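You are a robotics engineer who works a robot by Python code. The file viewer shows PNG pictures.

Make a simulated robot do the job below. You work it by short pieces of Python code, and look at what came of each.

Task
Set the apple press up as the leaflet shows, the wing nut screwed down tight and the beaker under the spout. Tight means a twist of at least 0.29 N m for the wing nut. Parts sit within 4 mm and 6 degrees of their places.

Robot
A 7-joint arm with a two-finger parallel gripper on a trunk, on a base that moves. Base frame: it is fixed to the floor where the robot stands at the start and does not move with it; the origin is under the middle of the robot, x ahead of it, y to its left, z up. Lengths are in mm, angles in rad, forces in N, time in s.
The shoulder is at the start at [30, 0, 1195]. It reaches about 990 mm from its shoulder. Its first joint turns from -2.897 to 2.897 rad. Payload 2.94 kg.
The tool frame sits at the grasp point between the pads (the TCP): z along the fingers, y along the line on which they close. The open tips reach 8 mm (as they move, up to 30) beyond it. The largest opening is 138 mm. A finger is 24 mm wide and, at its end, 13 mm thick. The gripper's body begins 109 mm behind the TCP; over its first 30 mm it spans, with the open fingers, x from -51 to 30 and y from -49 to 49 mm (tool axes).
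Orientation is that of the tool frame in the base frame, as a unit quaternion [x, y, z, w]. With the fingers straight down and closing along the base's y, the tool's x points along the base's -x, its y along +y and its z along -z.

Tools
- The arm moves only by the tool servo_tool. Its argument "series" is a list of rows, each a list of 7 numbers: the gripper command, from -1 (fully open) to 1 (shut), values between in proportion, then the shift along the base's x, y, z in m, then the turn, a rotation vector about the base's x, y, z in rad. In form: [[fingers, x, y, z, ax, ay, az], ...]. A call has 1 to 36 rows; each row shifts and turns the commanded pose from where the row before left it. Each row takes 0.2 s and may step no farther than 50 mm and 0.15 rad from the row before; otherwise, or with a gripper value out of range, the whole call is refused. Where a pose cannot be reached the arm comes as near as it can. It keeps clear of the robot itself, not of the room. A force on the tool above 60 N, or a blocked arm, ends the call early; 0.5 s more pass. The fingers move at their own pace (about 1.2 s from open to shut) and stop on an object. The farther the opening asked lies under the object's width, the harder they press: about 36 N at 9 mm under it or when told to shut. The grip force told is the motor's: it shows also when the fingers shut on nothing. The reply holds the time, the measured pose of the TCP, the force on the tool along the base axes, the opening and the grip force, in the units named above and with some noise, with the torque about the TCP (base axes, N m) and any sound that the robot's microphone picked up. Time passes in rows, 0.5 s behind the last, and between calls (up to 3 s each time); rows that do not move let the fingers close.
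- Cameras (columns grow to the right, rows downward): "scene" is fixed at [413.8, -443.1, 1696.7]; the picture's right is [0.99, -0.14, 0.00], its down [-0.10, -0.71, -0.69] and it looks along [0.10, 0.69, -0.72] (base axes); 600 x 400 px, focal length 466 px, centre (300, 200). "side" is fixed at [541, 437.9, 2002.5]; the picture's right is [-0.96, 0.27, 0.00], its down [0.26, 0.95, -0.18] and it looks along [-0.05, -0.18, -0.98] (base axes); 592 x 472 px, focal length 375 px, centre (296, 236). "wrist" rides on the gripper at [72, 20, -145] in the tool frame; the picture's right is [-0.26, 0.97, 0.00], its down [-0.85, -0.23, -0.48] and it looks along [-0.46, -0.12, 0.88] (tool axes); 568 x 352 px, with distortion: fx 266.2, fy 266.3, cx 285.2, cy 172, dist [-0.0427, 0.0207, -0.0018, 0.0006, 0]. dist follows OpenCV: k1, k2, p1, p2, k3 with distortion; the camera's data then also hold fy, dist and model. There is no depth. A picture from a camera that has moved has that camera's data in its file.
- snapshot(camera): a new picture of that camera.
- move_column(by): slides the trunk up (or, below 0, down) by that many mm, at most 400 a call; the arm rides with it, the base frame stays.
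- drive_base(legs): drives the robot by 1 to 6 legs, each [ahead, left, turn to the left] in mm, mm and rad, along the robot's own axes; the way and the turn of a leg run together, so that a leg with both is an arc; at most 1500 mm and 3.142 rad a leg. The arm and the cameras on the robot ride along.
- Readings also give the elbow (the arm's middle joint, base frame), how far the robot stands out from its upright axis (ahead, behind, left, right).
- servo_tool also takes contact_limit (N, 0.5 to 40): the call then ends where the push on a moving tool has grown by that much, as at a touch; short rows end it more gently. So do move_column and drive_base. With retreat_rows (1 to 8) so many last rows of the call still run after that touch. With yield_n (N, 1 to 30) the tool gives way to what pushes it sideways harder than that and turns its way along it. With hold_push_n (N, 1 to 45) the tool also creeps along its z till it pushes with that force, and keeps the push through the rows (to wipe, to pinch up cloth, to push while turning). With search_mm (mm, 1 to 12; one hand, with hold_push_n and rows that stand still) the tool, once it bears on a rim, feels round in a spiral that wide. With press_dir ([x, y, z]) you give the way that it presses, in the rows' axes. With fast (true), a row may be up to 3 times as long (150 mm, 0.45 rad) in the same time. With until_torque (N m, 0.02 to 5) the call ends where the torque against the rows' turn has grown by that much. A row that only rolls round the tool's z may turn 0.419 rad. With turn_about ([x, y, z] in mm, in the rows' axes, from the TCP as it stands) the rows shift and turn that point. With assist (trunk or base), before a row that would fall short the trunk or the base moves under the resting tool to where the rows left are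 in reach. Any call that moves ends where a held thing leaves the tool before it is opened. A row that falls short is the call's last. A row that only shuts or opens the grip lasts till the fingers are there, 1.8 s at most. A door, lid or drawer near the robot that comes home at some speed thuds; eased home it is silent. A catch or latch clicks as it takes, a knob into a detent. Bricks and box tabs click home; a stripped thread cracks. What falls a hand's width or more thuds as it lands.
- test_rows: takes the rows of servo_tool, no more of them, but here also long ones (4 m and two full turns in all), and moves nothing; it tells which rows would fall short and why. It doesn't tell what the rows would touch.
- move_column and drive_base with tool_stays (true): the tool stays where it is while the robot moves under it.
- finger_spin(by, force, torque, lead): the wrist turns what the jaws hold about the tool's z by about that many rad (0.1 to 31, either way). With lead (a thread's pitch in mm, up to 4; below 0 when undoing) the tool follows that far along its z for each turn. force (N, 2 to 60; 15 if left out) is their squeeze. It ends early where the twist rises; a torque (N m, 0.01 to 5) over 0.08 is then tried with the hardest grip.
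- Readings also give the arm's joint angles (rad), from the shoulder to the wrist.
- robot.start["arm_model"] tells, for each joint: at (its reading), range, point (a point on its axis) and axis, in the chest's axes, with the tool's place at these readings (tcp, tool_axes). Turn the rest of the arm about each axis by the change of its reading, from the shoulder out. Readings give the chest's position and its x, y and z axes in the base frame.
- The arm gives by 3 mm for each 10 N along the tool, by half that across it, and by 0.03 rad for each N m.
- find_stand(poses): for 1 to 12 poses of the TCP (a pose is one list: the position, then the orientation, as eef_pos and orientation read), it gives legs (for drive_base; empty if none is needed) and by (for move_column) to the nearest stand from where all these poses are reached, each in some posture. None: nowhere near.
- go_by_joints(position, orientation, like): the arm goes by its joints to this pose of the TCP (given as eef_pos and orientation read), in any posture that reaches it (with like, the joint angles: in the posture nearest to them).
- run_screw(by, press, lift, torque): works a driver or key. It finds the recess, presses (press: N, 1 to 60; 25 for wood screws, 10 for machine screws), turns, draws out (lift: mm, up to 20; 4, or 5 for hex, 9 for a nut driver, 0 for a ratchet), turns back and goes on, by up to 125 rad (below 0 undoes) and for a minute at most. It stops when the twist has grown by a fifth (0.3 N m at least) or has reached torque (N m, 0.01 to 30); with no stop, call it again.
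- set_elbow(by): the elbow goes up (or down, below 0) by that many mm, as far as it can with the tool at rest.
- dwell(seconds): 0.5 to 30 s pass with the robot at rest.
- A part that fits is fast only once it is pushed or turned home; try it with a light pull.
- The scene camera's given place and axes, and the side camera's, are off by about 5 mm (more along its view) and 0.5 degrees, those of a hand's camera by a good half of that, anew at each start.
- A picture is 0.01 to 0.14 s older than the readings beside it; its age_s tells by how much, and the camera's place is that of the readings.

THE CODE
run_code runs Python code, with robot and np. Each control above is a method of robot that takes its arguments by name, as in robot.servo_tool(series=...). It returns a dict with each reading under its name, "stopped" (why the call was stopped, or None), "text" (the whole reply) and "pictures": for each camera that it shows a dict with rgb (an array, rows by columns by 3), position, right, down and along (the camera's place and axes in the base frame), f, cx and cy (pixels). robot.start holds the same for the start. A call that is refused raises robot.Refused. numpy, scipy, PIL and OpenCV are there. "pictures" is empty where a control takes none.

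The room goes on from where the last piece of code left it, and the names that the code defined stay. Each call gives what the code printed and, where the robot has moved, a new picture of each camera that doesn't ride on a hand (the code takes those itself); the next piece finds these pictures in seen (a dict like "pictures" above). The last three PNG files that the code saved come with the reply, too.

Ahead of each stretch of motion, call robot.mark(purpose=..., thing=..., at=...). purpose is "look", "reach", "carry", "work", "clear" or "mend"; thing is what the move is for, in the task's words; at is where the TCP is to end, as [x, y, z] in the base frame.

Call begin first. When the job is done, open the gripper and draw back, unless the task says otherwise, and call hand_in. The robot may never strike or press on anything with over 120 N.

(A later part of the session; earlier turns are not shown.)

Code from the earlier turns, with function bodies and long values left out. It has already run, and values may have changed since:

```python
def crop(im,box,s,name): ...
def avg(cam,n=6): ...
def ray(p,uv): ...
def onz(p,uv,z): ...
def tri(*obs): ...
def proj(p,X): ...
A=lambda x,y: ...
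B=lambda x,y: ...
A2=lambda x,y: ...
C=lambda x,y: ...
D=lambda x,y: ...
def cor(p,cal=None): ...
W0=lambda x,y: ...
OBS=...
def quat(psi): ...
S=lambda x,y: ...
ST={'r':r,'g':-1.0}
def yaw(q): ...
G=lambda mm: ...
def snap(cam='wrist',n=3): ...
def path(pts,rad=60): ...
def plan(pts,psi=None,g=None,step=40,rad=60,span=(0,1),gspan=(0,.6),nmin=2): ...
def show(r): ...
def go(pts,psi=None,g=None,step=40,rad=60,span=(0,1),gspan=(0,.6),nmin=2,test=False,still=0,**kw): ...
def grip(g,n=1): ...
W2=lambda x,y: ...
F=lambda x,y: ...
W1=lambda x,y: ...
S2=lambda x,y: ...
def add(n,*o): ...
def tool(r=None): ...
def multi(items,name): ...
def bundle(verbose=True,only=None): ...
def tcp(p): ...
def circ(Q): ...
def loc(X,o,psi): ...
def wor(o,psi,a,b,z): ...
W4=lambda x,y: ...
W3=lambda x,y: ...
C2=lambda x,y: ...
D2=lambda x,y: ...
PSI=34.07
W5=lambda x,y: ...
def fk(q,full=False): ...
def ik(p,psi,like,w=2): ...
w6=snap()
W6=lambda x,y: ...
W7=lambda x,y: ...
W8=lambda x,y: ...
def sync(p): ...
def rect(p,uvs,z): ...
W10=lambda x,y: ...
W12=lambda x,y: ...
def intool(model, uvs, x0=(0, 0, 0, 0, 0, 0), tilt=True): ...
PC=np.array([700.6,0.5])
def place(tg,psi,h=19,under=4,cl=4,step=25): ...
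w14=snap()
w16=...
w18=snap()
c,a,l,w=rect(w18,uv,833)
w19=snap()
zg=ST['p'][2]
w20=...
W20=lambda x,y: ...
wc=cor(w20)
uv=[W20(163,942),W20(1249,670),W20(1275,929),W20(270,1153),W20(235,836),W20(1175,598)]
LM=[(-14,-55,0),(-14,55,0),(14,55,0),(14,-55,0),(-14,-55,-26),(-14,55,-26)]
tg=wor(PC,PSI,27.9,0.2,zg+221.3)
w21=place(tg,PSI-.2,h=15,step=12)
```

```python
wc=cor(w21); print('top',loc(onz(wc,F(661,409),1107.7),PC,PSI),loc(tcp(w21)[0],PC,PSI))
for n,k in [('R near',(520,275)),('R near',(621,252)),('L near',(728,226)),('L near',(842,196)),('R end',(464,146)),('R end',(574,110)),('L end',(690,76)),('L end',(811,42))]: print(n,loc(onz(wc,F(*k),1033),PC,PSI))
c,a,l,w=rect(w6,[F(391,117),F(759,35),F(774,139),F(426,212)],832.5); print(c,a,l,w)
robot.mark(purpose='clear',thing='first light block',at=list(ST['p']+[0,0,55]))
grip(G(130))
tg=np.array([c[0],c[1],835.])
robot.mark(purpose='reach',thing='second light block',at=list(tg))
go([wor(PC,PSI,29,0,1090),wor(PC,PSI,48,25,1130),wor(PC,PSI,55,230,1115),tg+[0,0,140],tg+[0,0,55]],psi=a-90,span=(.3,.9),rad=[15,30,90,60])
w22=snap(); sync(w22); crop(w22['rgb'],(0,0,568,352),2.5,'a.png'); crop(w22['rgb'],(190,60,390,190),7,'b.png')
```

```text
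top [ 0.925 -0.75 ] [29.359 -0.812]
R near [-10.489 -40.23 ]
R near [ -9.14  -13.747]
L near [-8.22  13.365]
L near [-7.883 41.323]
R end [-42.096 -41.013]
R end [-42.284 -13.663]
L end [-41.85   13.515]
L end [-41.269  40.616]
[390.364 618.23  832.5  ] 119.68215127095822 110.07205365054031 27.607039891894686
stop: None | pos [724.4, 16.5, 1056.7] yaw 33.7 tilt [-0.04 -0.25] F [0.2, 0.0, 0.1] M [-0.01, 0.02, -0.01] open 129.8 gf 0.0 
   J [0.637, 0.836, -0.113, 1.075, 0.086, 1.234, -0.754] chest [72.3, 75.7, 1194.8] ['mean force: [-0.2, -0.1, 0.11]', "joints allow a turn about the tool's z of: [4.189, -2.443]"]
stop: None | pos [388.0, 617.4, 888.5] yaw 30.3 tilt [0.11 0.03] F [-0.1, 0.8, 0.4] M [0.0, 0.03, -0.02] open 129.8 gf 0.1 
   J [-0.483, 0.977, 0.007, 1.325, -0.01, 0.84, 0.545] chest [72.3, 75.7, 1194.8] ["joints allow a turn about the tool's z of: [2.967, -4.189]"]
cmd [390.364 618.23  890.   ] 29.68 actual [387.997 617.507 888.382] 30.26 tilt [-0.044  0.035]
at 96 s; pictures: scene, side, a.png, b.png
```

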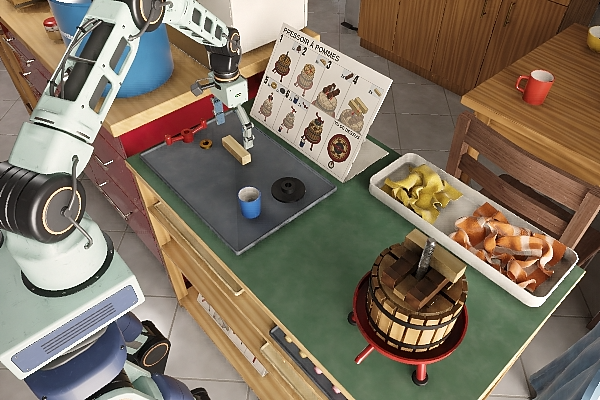

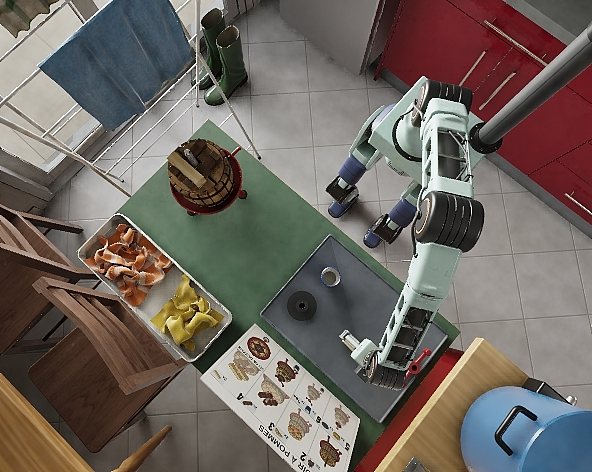

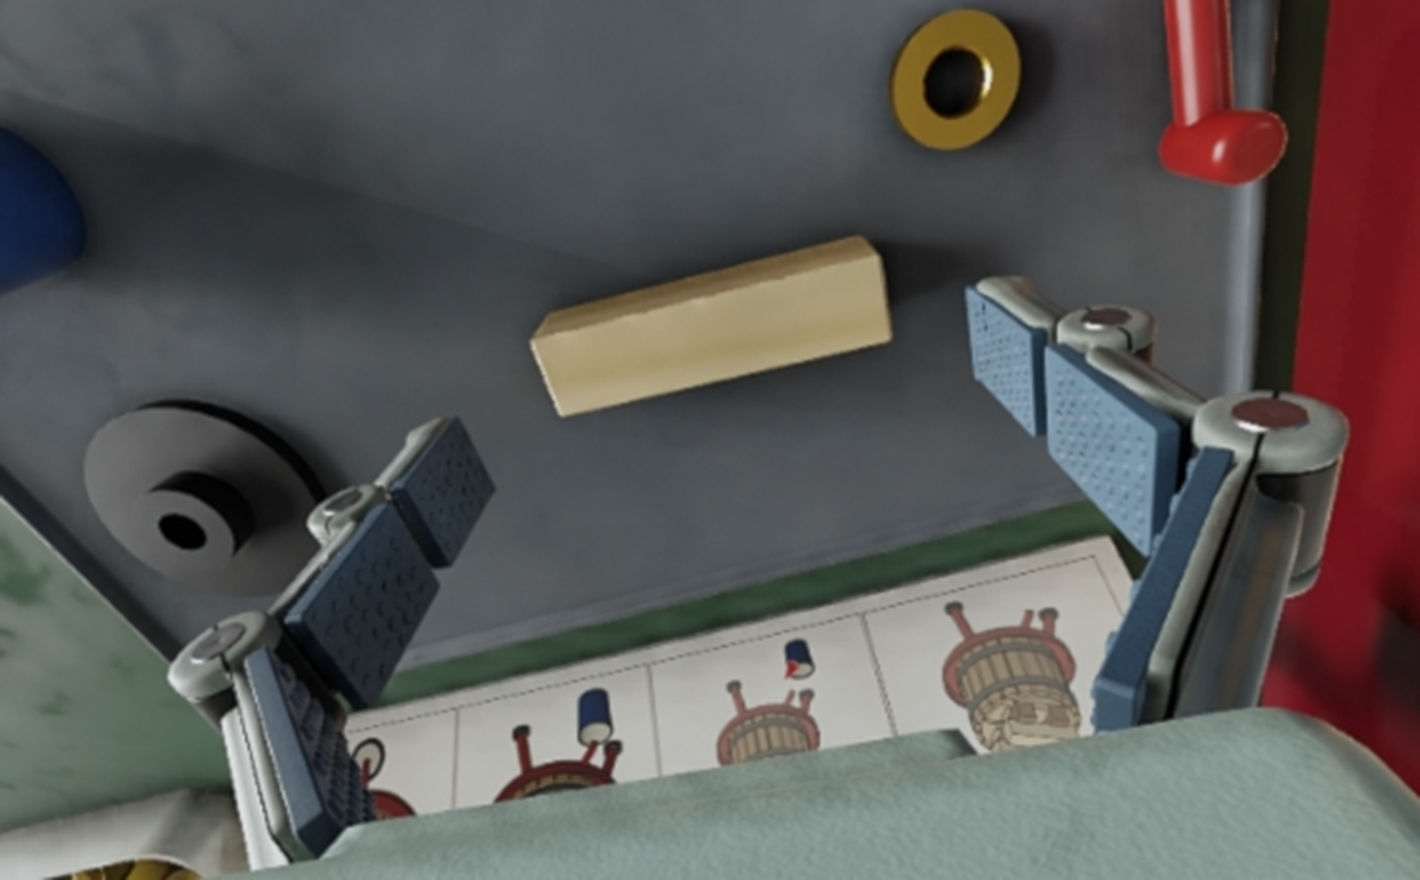

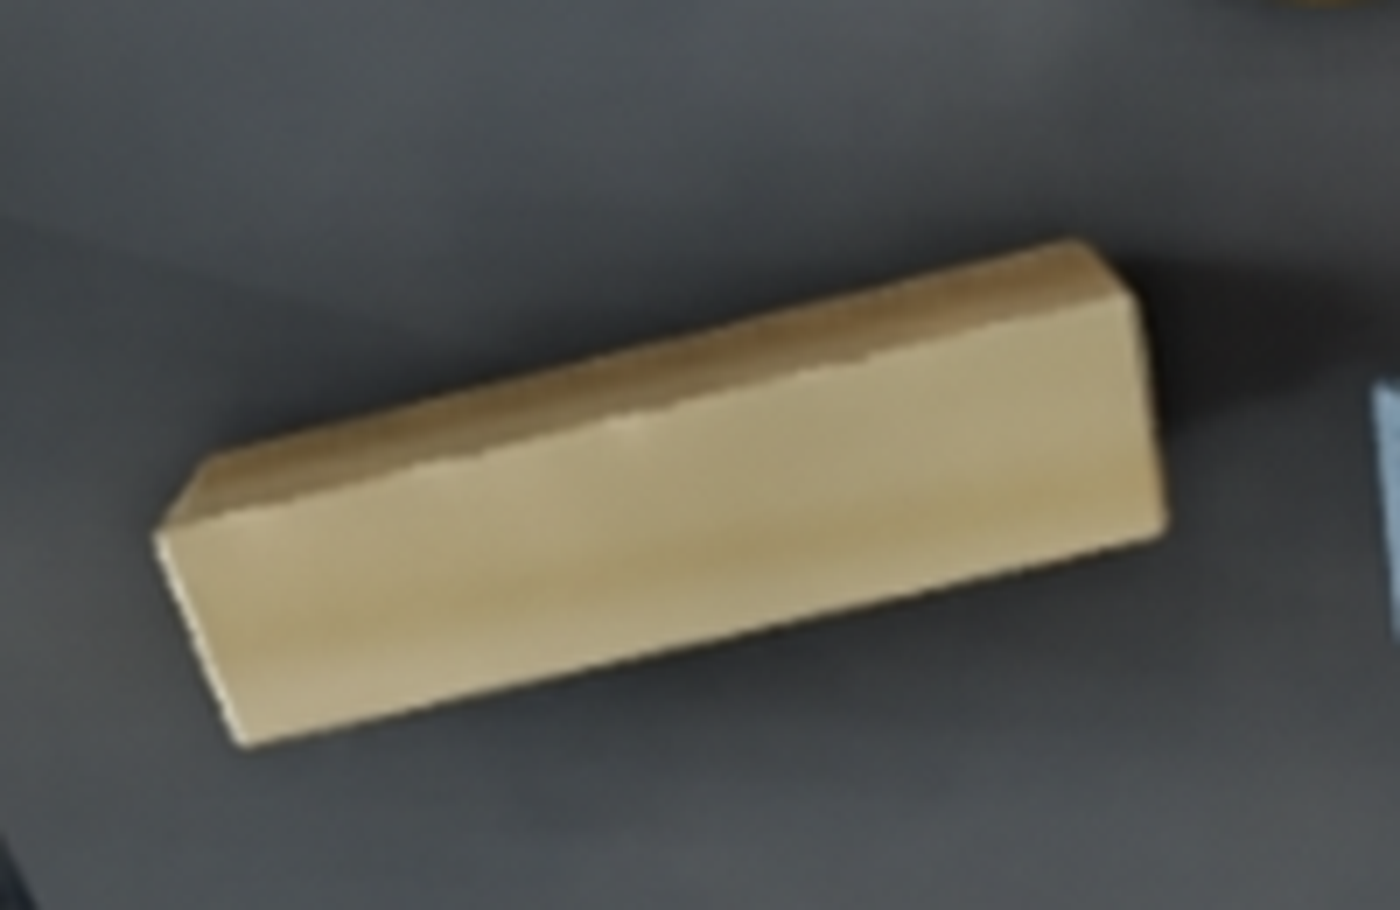

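```python
c,a,l,w=rect(w22,[W10(150,533),W10(1137,291),W10(1169,531),W10(238,752)],832.8); print(c,a,l,w)
tg=np.array([c[0],c[1],835.])
robot.mark(purpose='reach',thing='second light block',at=list(tg))
go([tg+[0,0,26],tg],psi=a-90,step=18,rad=15)
grip(1)
w23=snap(); sync(w23); zg=ST['p'][2]
if 103<ST['r']['opening']<114:
    robot.mark(purpose='carry',thing='second light block',at=list(wor(PC,PSI,-26.5,0,1057)))
    go([ST['p']+[0,0,120],wor(PC,PSI,-42,190,1112),wor(PC,PSI,-37,0,1097)],psi=PSI,rad=[75,90],span=(.1,.8))
    w24=snap(); sync(w24); crop(w24['rgb'],(0,0,568,352),2.5,'a.png'); crop(w24['rgb'],(165,10,405,210),6,'b.png')
```

```text
[389.47 617.39 832.8 ] 119.58617147102345 110.90714715499863 28.040494763308494
stop: None | pos [390.6, 617.3, 834.8] yaw 29.2 tilt [-0.08 -0.14] F [0.0, -0.1, 0.9] M [0.04, 0.03, -0.01] open 129.8 gf 0.1 
   J [-0.483, 1.084, 0.003, 1.285, -0.005, 0.775, 0.555] chest [72.3, 75.7, 1194.8] ["joints allow a turn about the tool's z of: [2.967, -4.189]"]
stop: None | pos [390.7, 617.4, 835.0] yaw 29.3 tilt [ 0.03 -0.11] F [-0.2, -0.3, 0.7] M [0.01, -0.01, 0.02] open 109.8 gf 34.9 
   J [-0.483, 1.084, 0.002, 1.285, -0.005, 0.775, 0.555] chest [72.3, 75.7, 1194.8] ['mean force: [-0.05, -0.15, 0.29]', "joints allow a turn about the tool's z of: [2.967, -4.189]"]
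cmd [389.47 617.39 835.  ] 29.59 actual [390.786 618.04  835.125] 29.22 tilt [-0.035 -0.026]
stop: None | pos [670.6, -19.4, 1096.9] yaw 34.0 tilt [-0.03  0.11] F [0.7, 0.9, -0.5] M [-0.01, -0.01, -0.04] open 109.8 gf 36.1 
   J [0.663, 0.654, -0.176, 1.285, 0.117, 1.215, -0.86] chest [72.3, 75.7, 1194.8] ["joints allow a turn about the tool's z of: [4.363, -2.443]"]
cmd [ 669.951  -20.228 1097.   ] 34.07 actual [ 670.091  -19.697 1096.828] 33.93 tilt [-0.173  0.131]
at 104 s; pictures: scene, side, a.png, b.png
```

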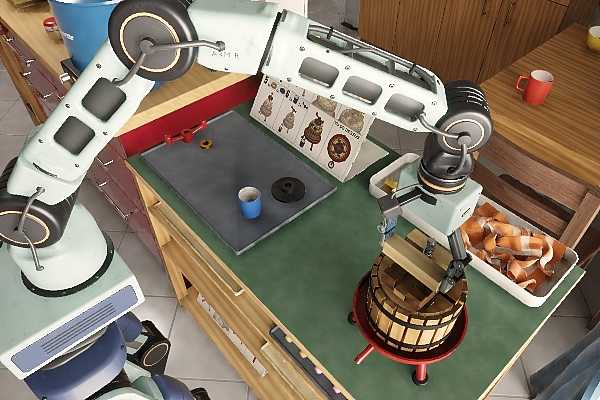

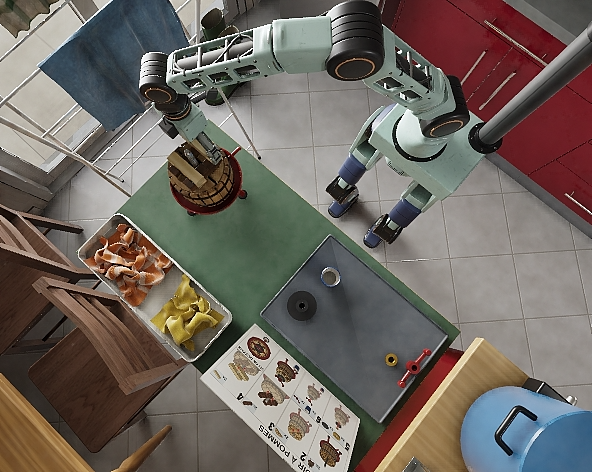

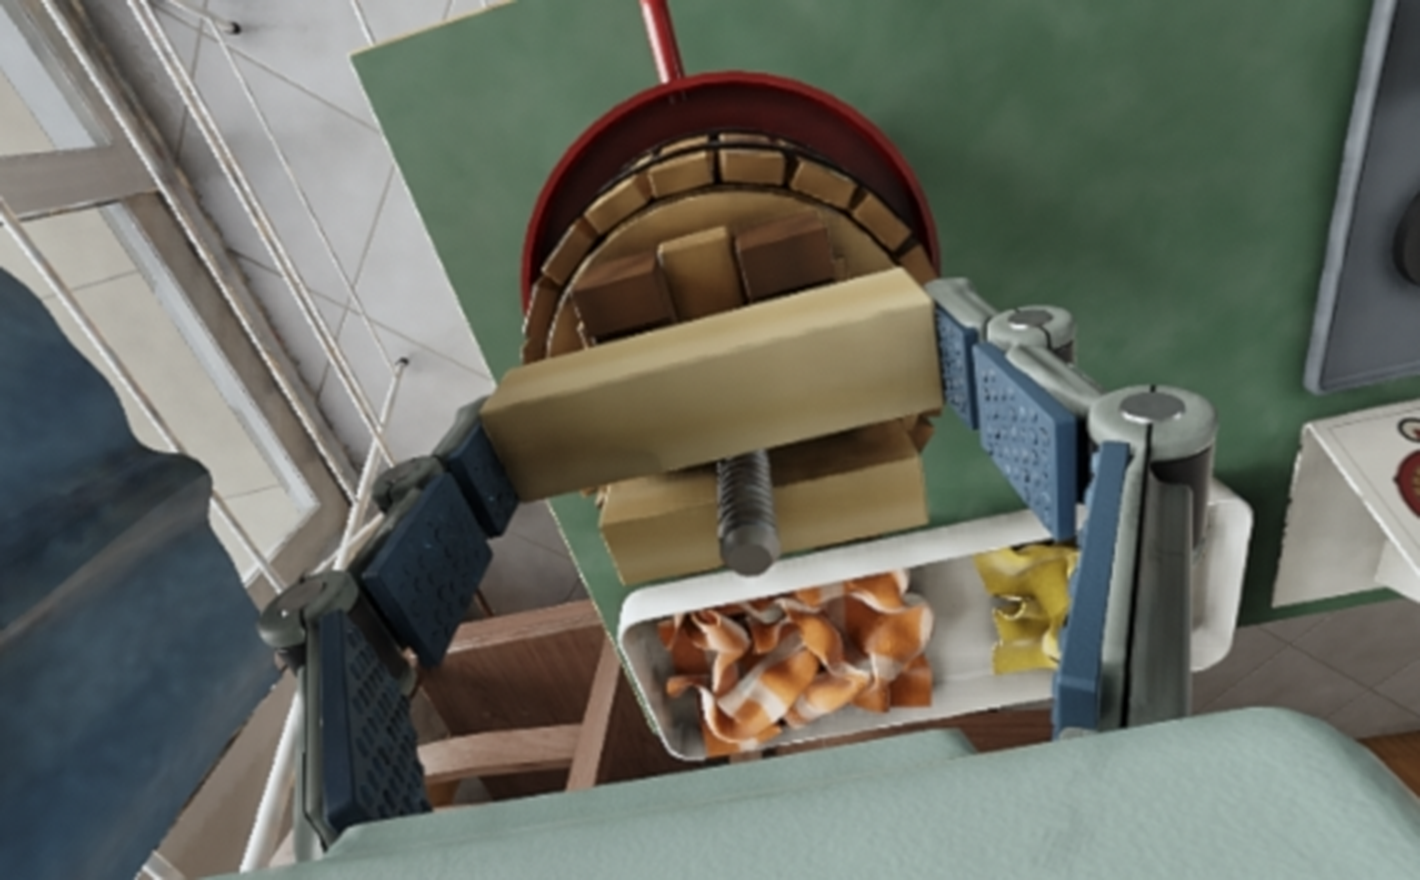

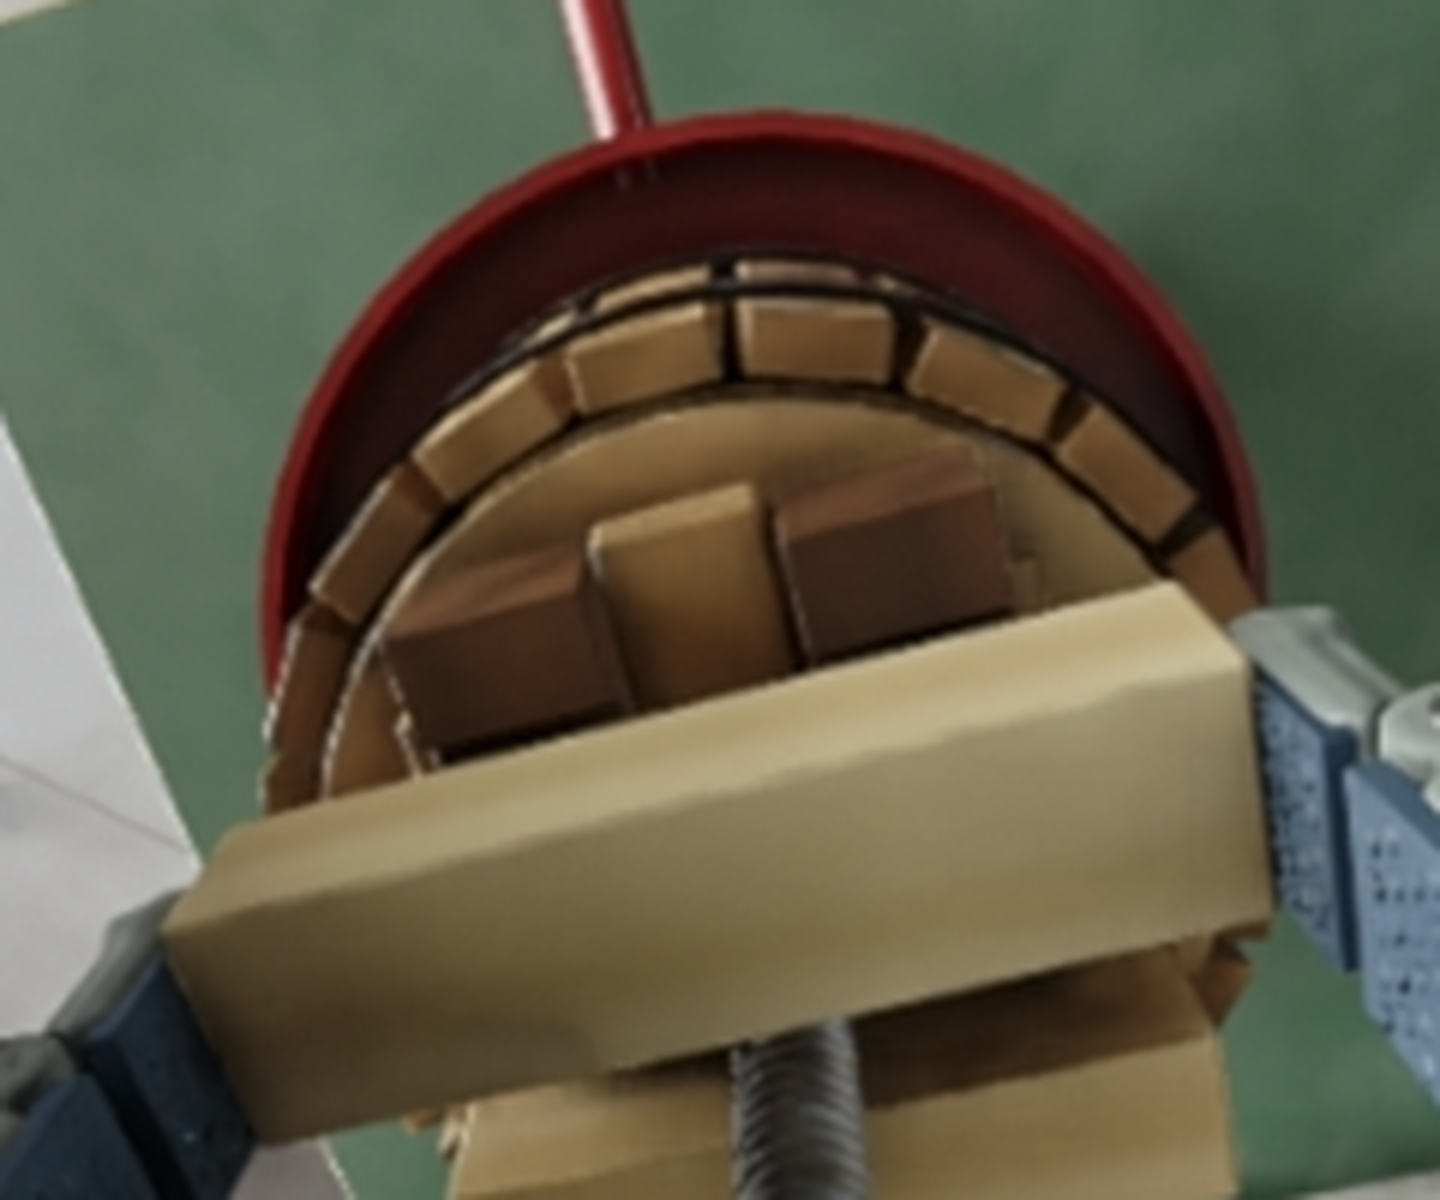

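```python
uv=[W20(159,934),W20(1247,656),W20(1273,915),W20(265,1148),W20(229,830),W20(1170,579)]
x,e=intool(LM,uv); print(x,e)
wc=cor(w24); print('top',loc(onz(wc,F(751,557),1107.7),PC,PSI),'cam-avg',loc(tcp(w24)[0],ST['p'],PSI))
print([loc(onz(wc,W20(*k),1033),PC,PSI) for k in [(435,755),(612,705),(815,660),(1012,607)]])
c,a,l,w=rect(w24,[F(598,527),F(920,453),F(927,524),F(624,585)],1054); print(loc(c,PC,PSI),a,l,w)
tg=wor(PC,PSI,-26.6-x[0],0,zg+222)
robot.mark(purpose='carry',thing='second light block',at=list(tg))
w25=place(tg,PSI-.4-x[5],h=15,step=12)
crop(w25['rgb'],(0,0,568,352),2.5,'a.png')
```

```text
[-0.413 -0.27  -3.501 -0.215  0.842  0.205] 0.5342195383738613
top [-2.494  0.993] cam-avg [-0.588  0.039]
[array([-43.413, -37.925]), array([-43.839, -12.603]), array([-42.727,  15.081]), array([-42.93 ,  41.525])]
[27.925  0.744] 123.72154548447803 109.14281249479177 27.79874335036096
stop: None | pos [678.2, -14.0, 1073.0] yaw 33.6 tilt [0.22 0.07] F [-0.8, -0.3, -0.6] M [0.02, 0.04, -0.03] open 109.8 gf 35.9 
   J [0.653, 0.696, -0.173, 1.286, 0.122, 1.168, -0.843] chest [72.2, 75.7, 1194.8] ["joints allow a turn about the tool's z of: [4.363, -2.618]"]
cmd [ 678.908  -14.17  1072.125] 33.47 actual [ 679.374  -13.226 1072.84 ] 33.58 tilt [0.193 0.113]
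err [0.915 0.521]
stop: stopped in row 8: the force on the tool changed by as much as was asked; the commanded pose now lies on the row's line, as far along as the tool got | pos [678.6, -14.0, 1056.5] yaw 33.7 tilt [-0.03  0.11] F [-0.6, -0.6, 0.5] M [-0.08, -0.03, 0.0] open 109.8 gf 35.1 
   J [0.654, 0.71, -0.169, 1.307, 0.124, 1.131, -0.846] chest [72.2, 75.7, 1194.8] ["joints allow a turn about the tool's z of: [4.363, -2.618]", "stopped in row 8: the force on the tool changed by as much as was asked; the commanded pose now lies on the row's line, as far along as the tool got"]
cmd [ 678.6  -14.  1056.5] 33.72 actual [ 678.757  -14.29  1055.835] 33.61 tilt [0.131 0.009]
end [-0.192 -0.014] -1.2901178243321283
at 107 s; pictures: scene, side, a.png
```

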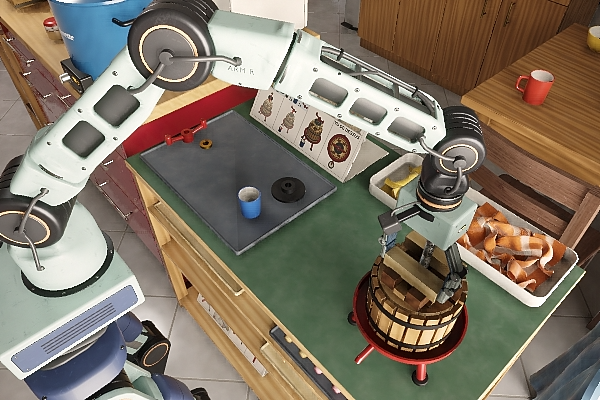

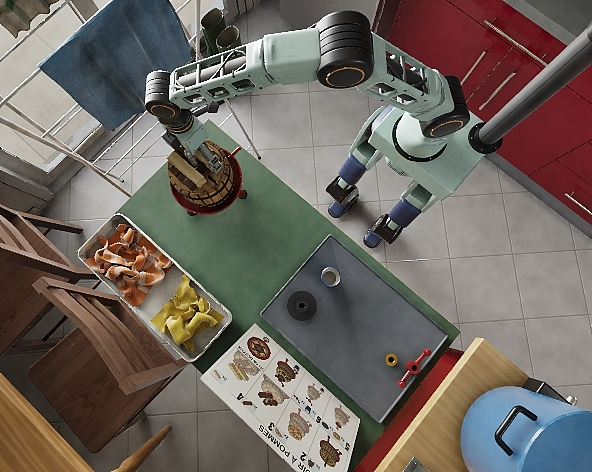

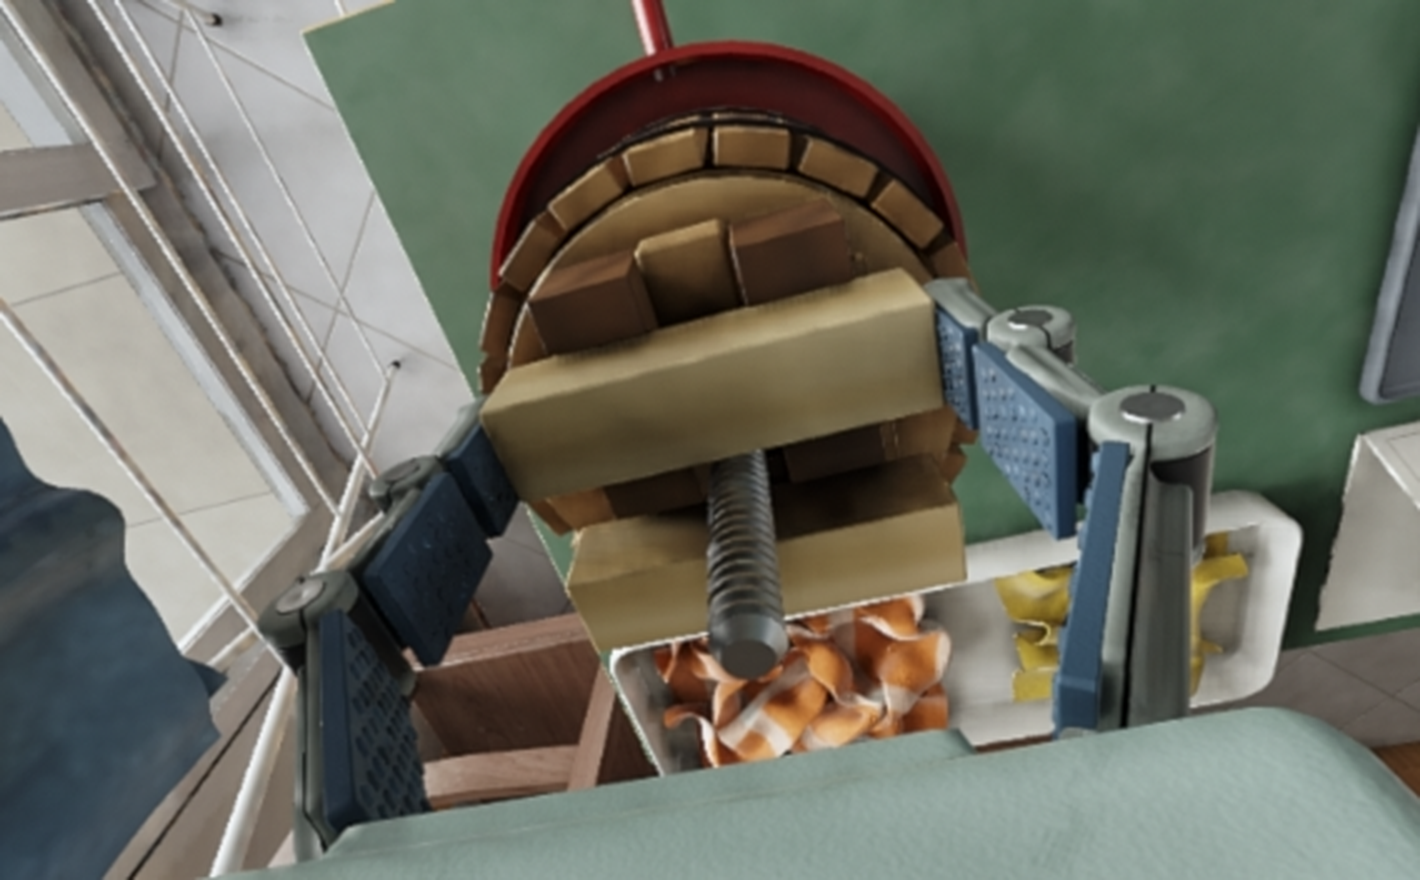

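```python
add('plate',(w14,F(632,632)),(w22,F(182,531)),(w18,F(845,699)))
add('washer',(w22,F(958,80))); add('beaker',(w18,F(814,547)))
add('top',(w16,F(745,612)),(w20,W20(595,597)),(w21,F(661,409)),(w24,F(751,557)),(w25,F(749,659)))
P=bundle(only=['plate','washer','top','beaker','nut'])
wc=cor(w14)
print('hub',circ([onz(wc,F(*k),P['plate'][2]) for k in [(586,632),(600,605),(635,595),(668,607),(681,632),(665,657),(632,666),(600,657)]]))
for z in (810,813,816): print('disc',z,circ([onz(wc,F(*k),z) for k in [(527,600),(560,536),(640,517),(715,540),(747,600),(715,660),(638,684),(560,660)]]))
robot.mark(purpose='clear',thing='second light block',at=list(ST['p']+[0,0,55]))
grip(G(130))
tg=np.array([*P['plate'][:2],847.])
robot.mark(purpose='reach',thing='pressure plate',at=list(tg))
go([wor(PC,PSI,-27,0,1090),wor(PC,PSI,-46,25,1130),wor(PC,PSI,-30,190,1115),tg+[0,0,140],tg+[0,0,50]],psi=PSI,g=G(62),gspan=(.4,.8),rad=[15,30,80,60])
w26=snap(); sync(w26); crop(w26['rgb'],(0,0,568,352),2.5,'a.png')
def bright(im,g=0.55): return (255*(im/255.)**g).astype(np.uint8)
crop(bright(w26['rgb']),(215,55,355,185),9,'b.png')
```

```text
{'scene': array([ 0.487, -5.647,  1.179, -0.286,  0.398, -0.167]), 'side': array([ 0.821, -0.446, 12.075, -0.169,  0.139, -0.247]), 'wrist': array([ 0.129,  0.143,  3.793,  0.166, -0.008, -0.136])} wrist sd [0.176 0.502 1.057 0.037 0.04  0.041] fing [11.553 69.218  7.613 25.2   28.635] [ 0.4 -0.4  0.3 -0.1 -0.7  0.3 -1.2  0.4  0.4  0.1  1.3  0.6 -0.7 -0.2 -0.   0.5  0.9]
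plate [518.5 442.4 829.3] [0.6 0.5 1.3] [0.5, 0.2, 0.3, 0.7, 1.2, 0.4, 0.6]
washer [300.7 666.7 815.5] [0.4 0.7 1.5] [0.5, 0.3, 0.8, 0.2, 0.6, 1.0, 1.0, 1.0]
nut [247.4 702.9 836.3] [0.5 1.1 1.8] [0.2, 0.1, 0.5, 0.3, 0.5, 0.6]
beaker [412.4 382.7 869.1] [0.6 0.4 1.4] [0.9, 0.6, 0.3, 0.7, 0.7, 0.6, 1.9]
top [ 700.3    0.2 1108.2] [0.2 0.2 1.1] [0.3, 0.3, 0.5, 1.6, 0.9, 0.8, 3.3, 0.7, 2.1, 3.0, 3.2, 2.1]
hub (array([520.096, 442.269,  19.335]), np.float64(0.904197635656498))
disc 810 (array([521.842, 438.048,  47.75 ]), np.float64(1.458718050371381))
disc 813 (array([520.735, 440.667,  47.084]), np.float64(1.438376047396794))
disc 816 (array([519.628, 443.286,  46.418]), np.float64(1.4180340444677455))
stop: None | pos [678.5, -14.0, 1056.6] yaw 33.7 tilt [-0.03  0.11] F [0.6, 0.0, 0.3] M [-0.01, -0.01, -0.04] open 130.0 gf 0.1 
   J [0.654, 0.71, -0.169, 1.309, 0.124, 1.131, -0.846] chest [72.3, 75.7, 1194.8] ['mean force: [-0.15, -0.07, -0.03]', "joints allow a turn about the tool's z of: [4.363, -2.618]"]
stop: None | pos [518.2, 440.7, 896.6] yaw 34.2 tilt [-0.25  0.04] F [0.1, 1.0, -0.1] M [0.02, 0.02, -0.03] open 61.7 gf 0.2 
   J [-0.122, 0.843, -0.012, 1.58, 0.017, 0.721, 0.08] chest [72.3, 75.6, 1194.8] ["joints allow a turn about the tool's z of: [3.665, -3.84]"]
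cmd [518.488 442.448 897.   ] 34.07 actual [518.885 440.578 897.428] 34.17 tilt [-0.134  0.02 ]
at 112 s; pictures: scene, side, a.png, b.png
```

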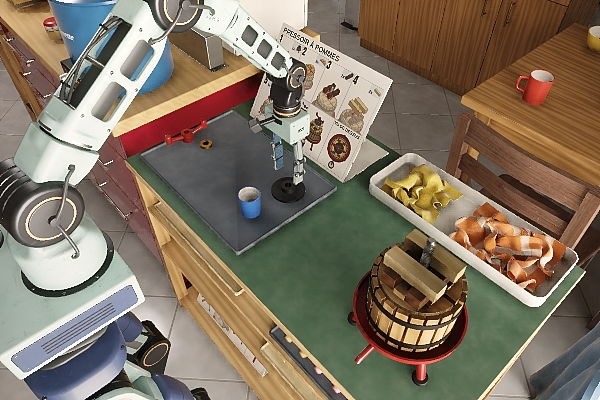

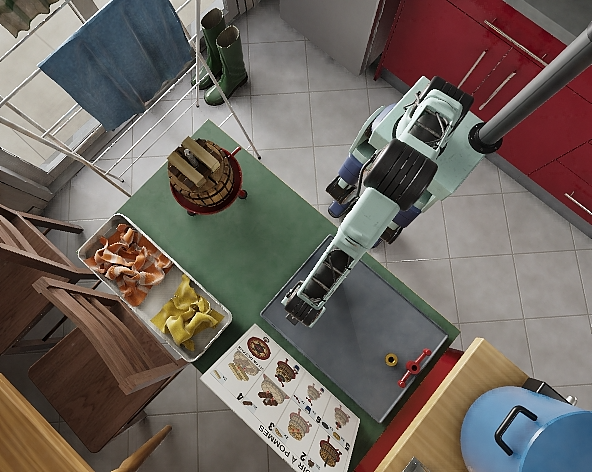

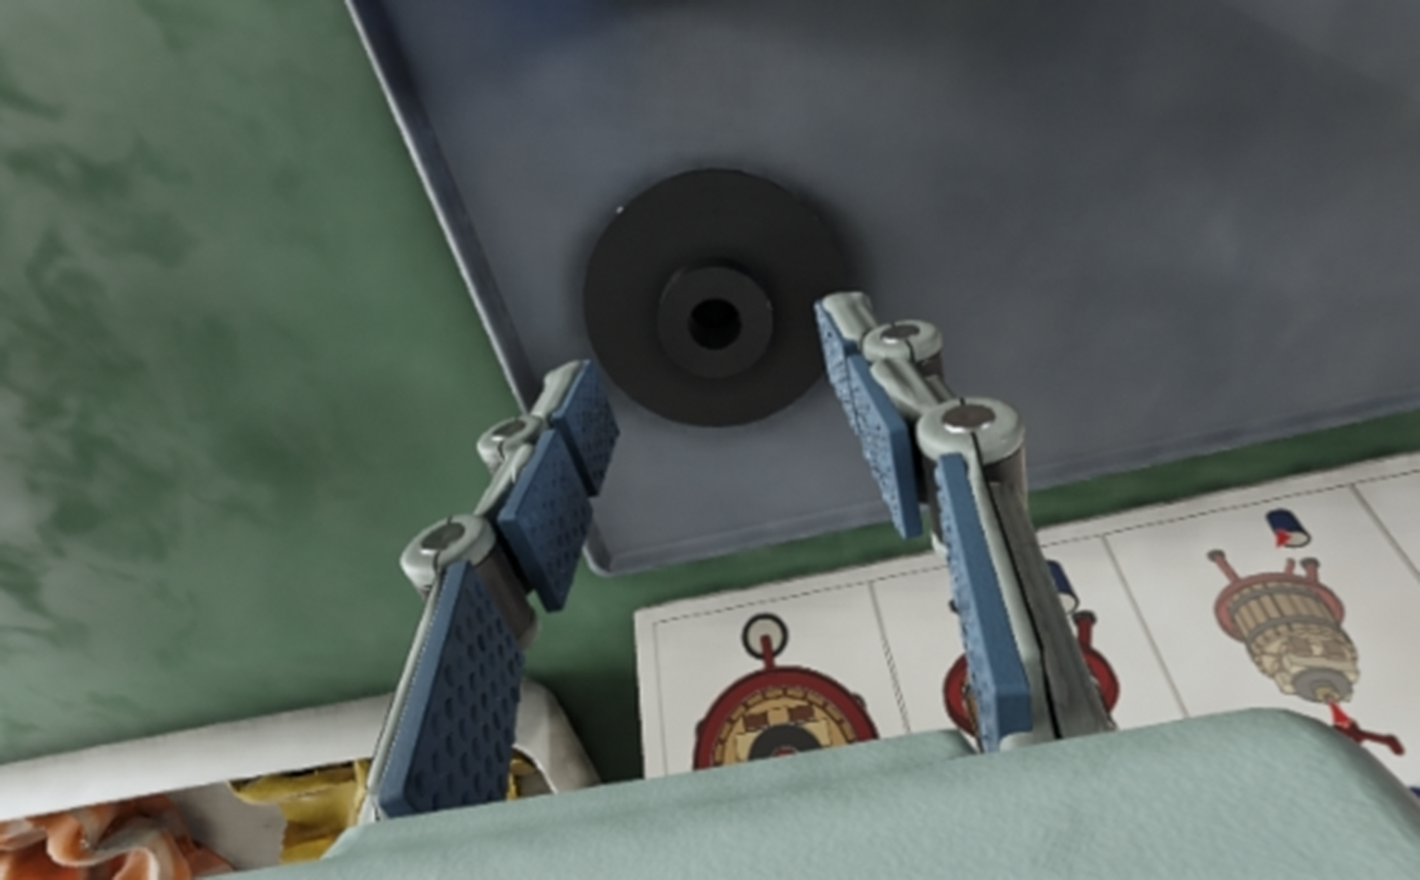

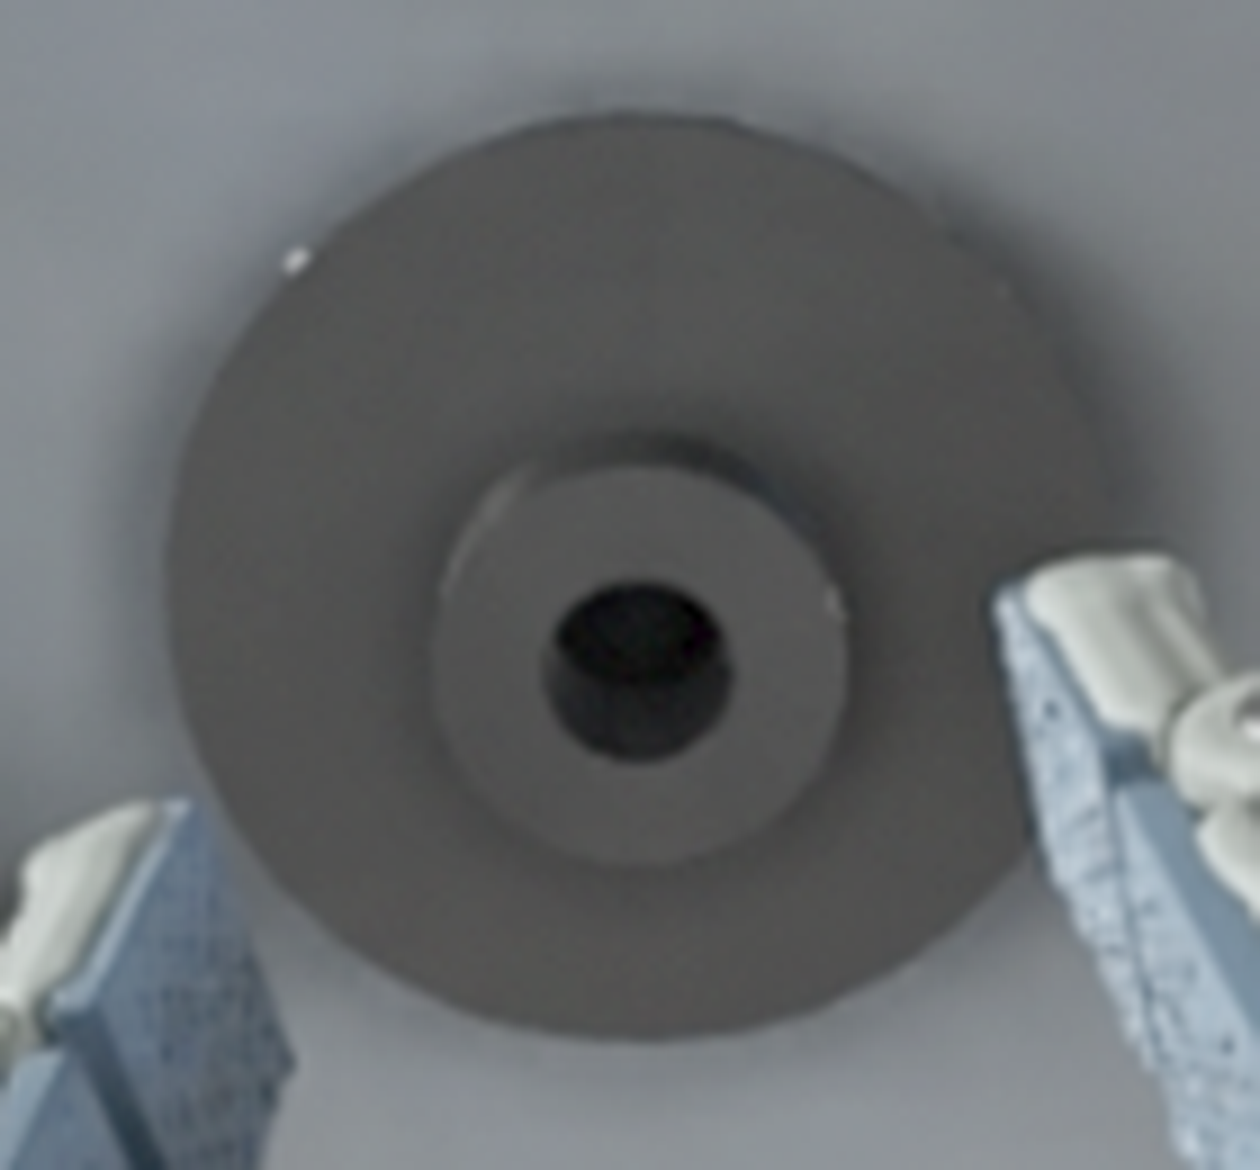

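```python
W26=lambda x,y:(215+x/9,55+y/9)
wc=cor(w26)
hole=[(541,672),(568,607),(638,579),(707,606),(735,672),(706,738),(638,765),(569,738)]
hub=[(433,665),(640,463),(790,525),(848,665),(788,808),(638,867),(492,808)]
disc=[(167,580),(205,775),(300,905),(460,1007),(640,1043),(820,1010),(980,905)]
for z in (827,829,831): print(z,circ([onz(wc,W26(*k),z) for k in hole]),circ([onz(wc,W26(*k),z) for k in hub]))
for z in (812,814,816): print(z,circ([onz(wc,W26(*k),z) for k in disc]))
print('hole bottom far edge',[loc(onz(wc,W26(638,686),z),P['plate'],19) for z in (805,806.5,808)])
print('disc bottom near edge',[loc(onz(wc,W26(640,110),z),P['plate'],19) for z in (805,806.5,808)])
for p,uv in OBS['top']:
    if p['name']=='wrist':
        q=cor(p); print(loc(q['position'],PC,PSI).round(),round(q['position'][2]),loc(onz(q,uv,1107.7),PC,PSI),'cam-eef',loc(tcp(p)[0],p['tcp'],PSI),round(tcp(p)[0][2]-p['tcp'][2],2))
```

```text
827 (array([520.737, 441.582,   9.061]), np.float64(0.038046698875644935)) (array([520.656, 441.8  ,  19.508]), np.float64(0.19721073541475675))
829 (array([520.082, 441.35 ,   8.976]), np.float64(0.03769000475887552)) (array([520.002, 441.566,  19.325]), np.float64(0.19536185194729327))
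831 (array([519.428, 441.117,   8.891]), np.float64(0.03733331064129786)) (array([519.348, 441.331,  19.142]), np.float64(0.19351296852582678))
812 (array([520.682, 441.894,  46.853]), np.float64(0.3139620370888849))
814 (array([520.07 , 441.673,  46.442]), np.float64(0.31121195881852515))
816 (array([519.459, 441.453,  46.032]), np.float64(0.30846188070378133))
hole bottom far edge [array([10.825, -1.457]), array([10.295, -1.462]), array([ 9.765, -1.467])]
disc bottom near edge [array([-45.048,  -1.507]), array([-45.221,  -1.512]), array([-45.395,  -1.517])]
[-21.  18.] 1224 [-0.226 -0.245] cam-eef [0.205 0.227] 0.55
[-31.  19.] 1178 [-0.405  0.274] cam-eef [0.618 0.742] -0.03
[-119.   18.] 1217 [ 0.8   -0.374] cam-eef [ 0.137 -0.45 ] -0.19
[19. 41.] 1294 [-0.267  0.405] cam-eef [-0.295  0.47 ] -0.18
[20. 41.] 1172 [-0.819 -1.49 ] cam-eef [-0.016  0.096] 1.26
[ 20. 106.] 1220 [-0.676 -0.971] cam-eef [1.222 0.389] 0.94
[-31.  20.] 1240 [0.393 0.643] cam-eef [1.333 0.478] 0.42
[-40.  19.] 1199 [ 0.875 -0.9  ] cam-eef [ 0.762 -1.15 ] -0.19
[-107.   19.] 1239 [-2.335  0.887] cam-eef [-1.177  0.079] -0.14
[-97.  20.] 1197 [-1.291 -0.063] cam-eef [-0.064 -0.656] -1.33
at 112 s; pictures: none, as the robot has not moved
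```

```python
tg=np.array([519.4,441.6,847.])
robot.mark(purpose='reach',thing='pressure plate',at=list(tg))
go([tg+[0,0,22],tg],step=16,rad=15)
grip(1)
w27=snap(); sync(w27); zg=ST['p'][2]
if 35<ST['r']['opening']<43:
    robot.mark(purpose='carry',thing='pressure plate',at=list(wor(PC,PSI,0,0,1095)))
    go([ST['p']+[0,0,130],wor(PC,PSI,5,170,1170),wor(PC,PSI,0,0,1166)],psi=PSI,rad=[75,80])
    w28=snap(); sync(w28); crop(w28['rgb'],(0,0,568,352),2.5,'a.png'); crop(bright(w28['rgb']),(215,75,355,205),9,'b.png')
```

```text
stop: None | pos [518.3, 443.2, 847.3] yaw 34.2 tilt [-0.25  0.04] F [-0.7, 0.3, 0.3] M [-0.02, -0.01, -0.02] open 61.7 gf 0.0 
   J [-0.122, 0.946, -0.01, 1.553, 0.019, 0.644, 0.08] chest [72.3, 75.6, 1194.8] ["joints allow a turn about the tool's z of: [3.665, -3.84]"]
stop: None | pos [518.2, 443.0, 847.4] yaw 34.2 tilt [-0.25  0.04] F [0.6, 0.3, 0.7] M [0.11, 0.14, -0.05] open 37.2 gf 35.6 
   J [-0.122, 0.946, -0.01, 1.553, 0.019, 0.644, 0.082] chest [72.3, 75.7, 1194.8] ['mean force: [-0.05, 0.2, 0.1]', "joints allow a turn about the tool's z of: [3.665, -3.84]"]
cmd [519.4 441.6 847. ] 34.17 actual [519.003 442.729 846.814] 34.14 tilt [-0.245  0.085]
stop: None | pos [701.6, 1.1, 1167.1] yaw 34.2 tilt [-0.25  0.04] F [-0.3, -0.3, -4.6] M [-0.01, 0.0, -0.04] open 37.2 gf 35.4 
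   J [0.658, 0.71, -0.141, 0.984, 0.094, 1.456, -0.796] chest [71.7, 76.3, 1194.8] ["joints allow a turn about the tool's z of: [4.189, -2.443]"]
cmd [ 700.6    0.5 1166. ] 34.07 actual [ 701.593    1.12  1166.954] 34.15 tilt [-0.176  0.072]
at 119 s; pictures: scene, side, a.png, b.png
```

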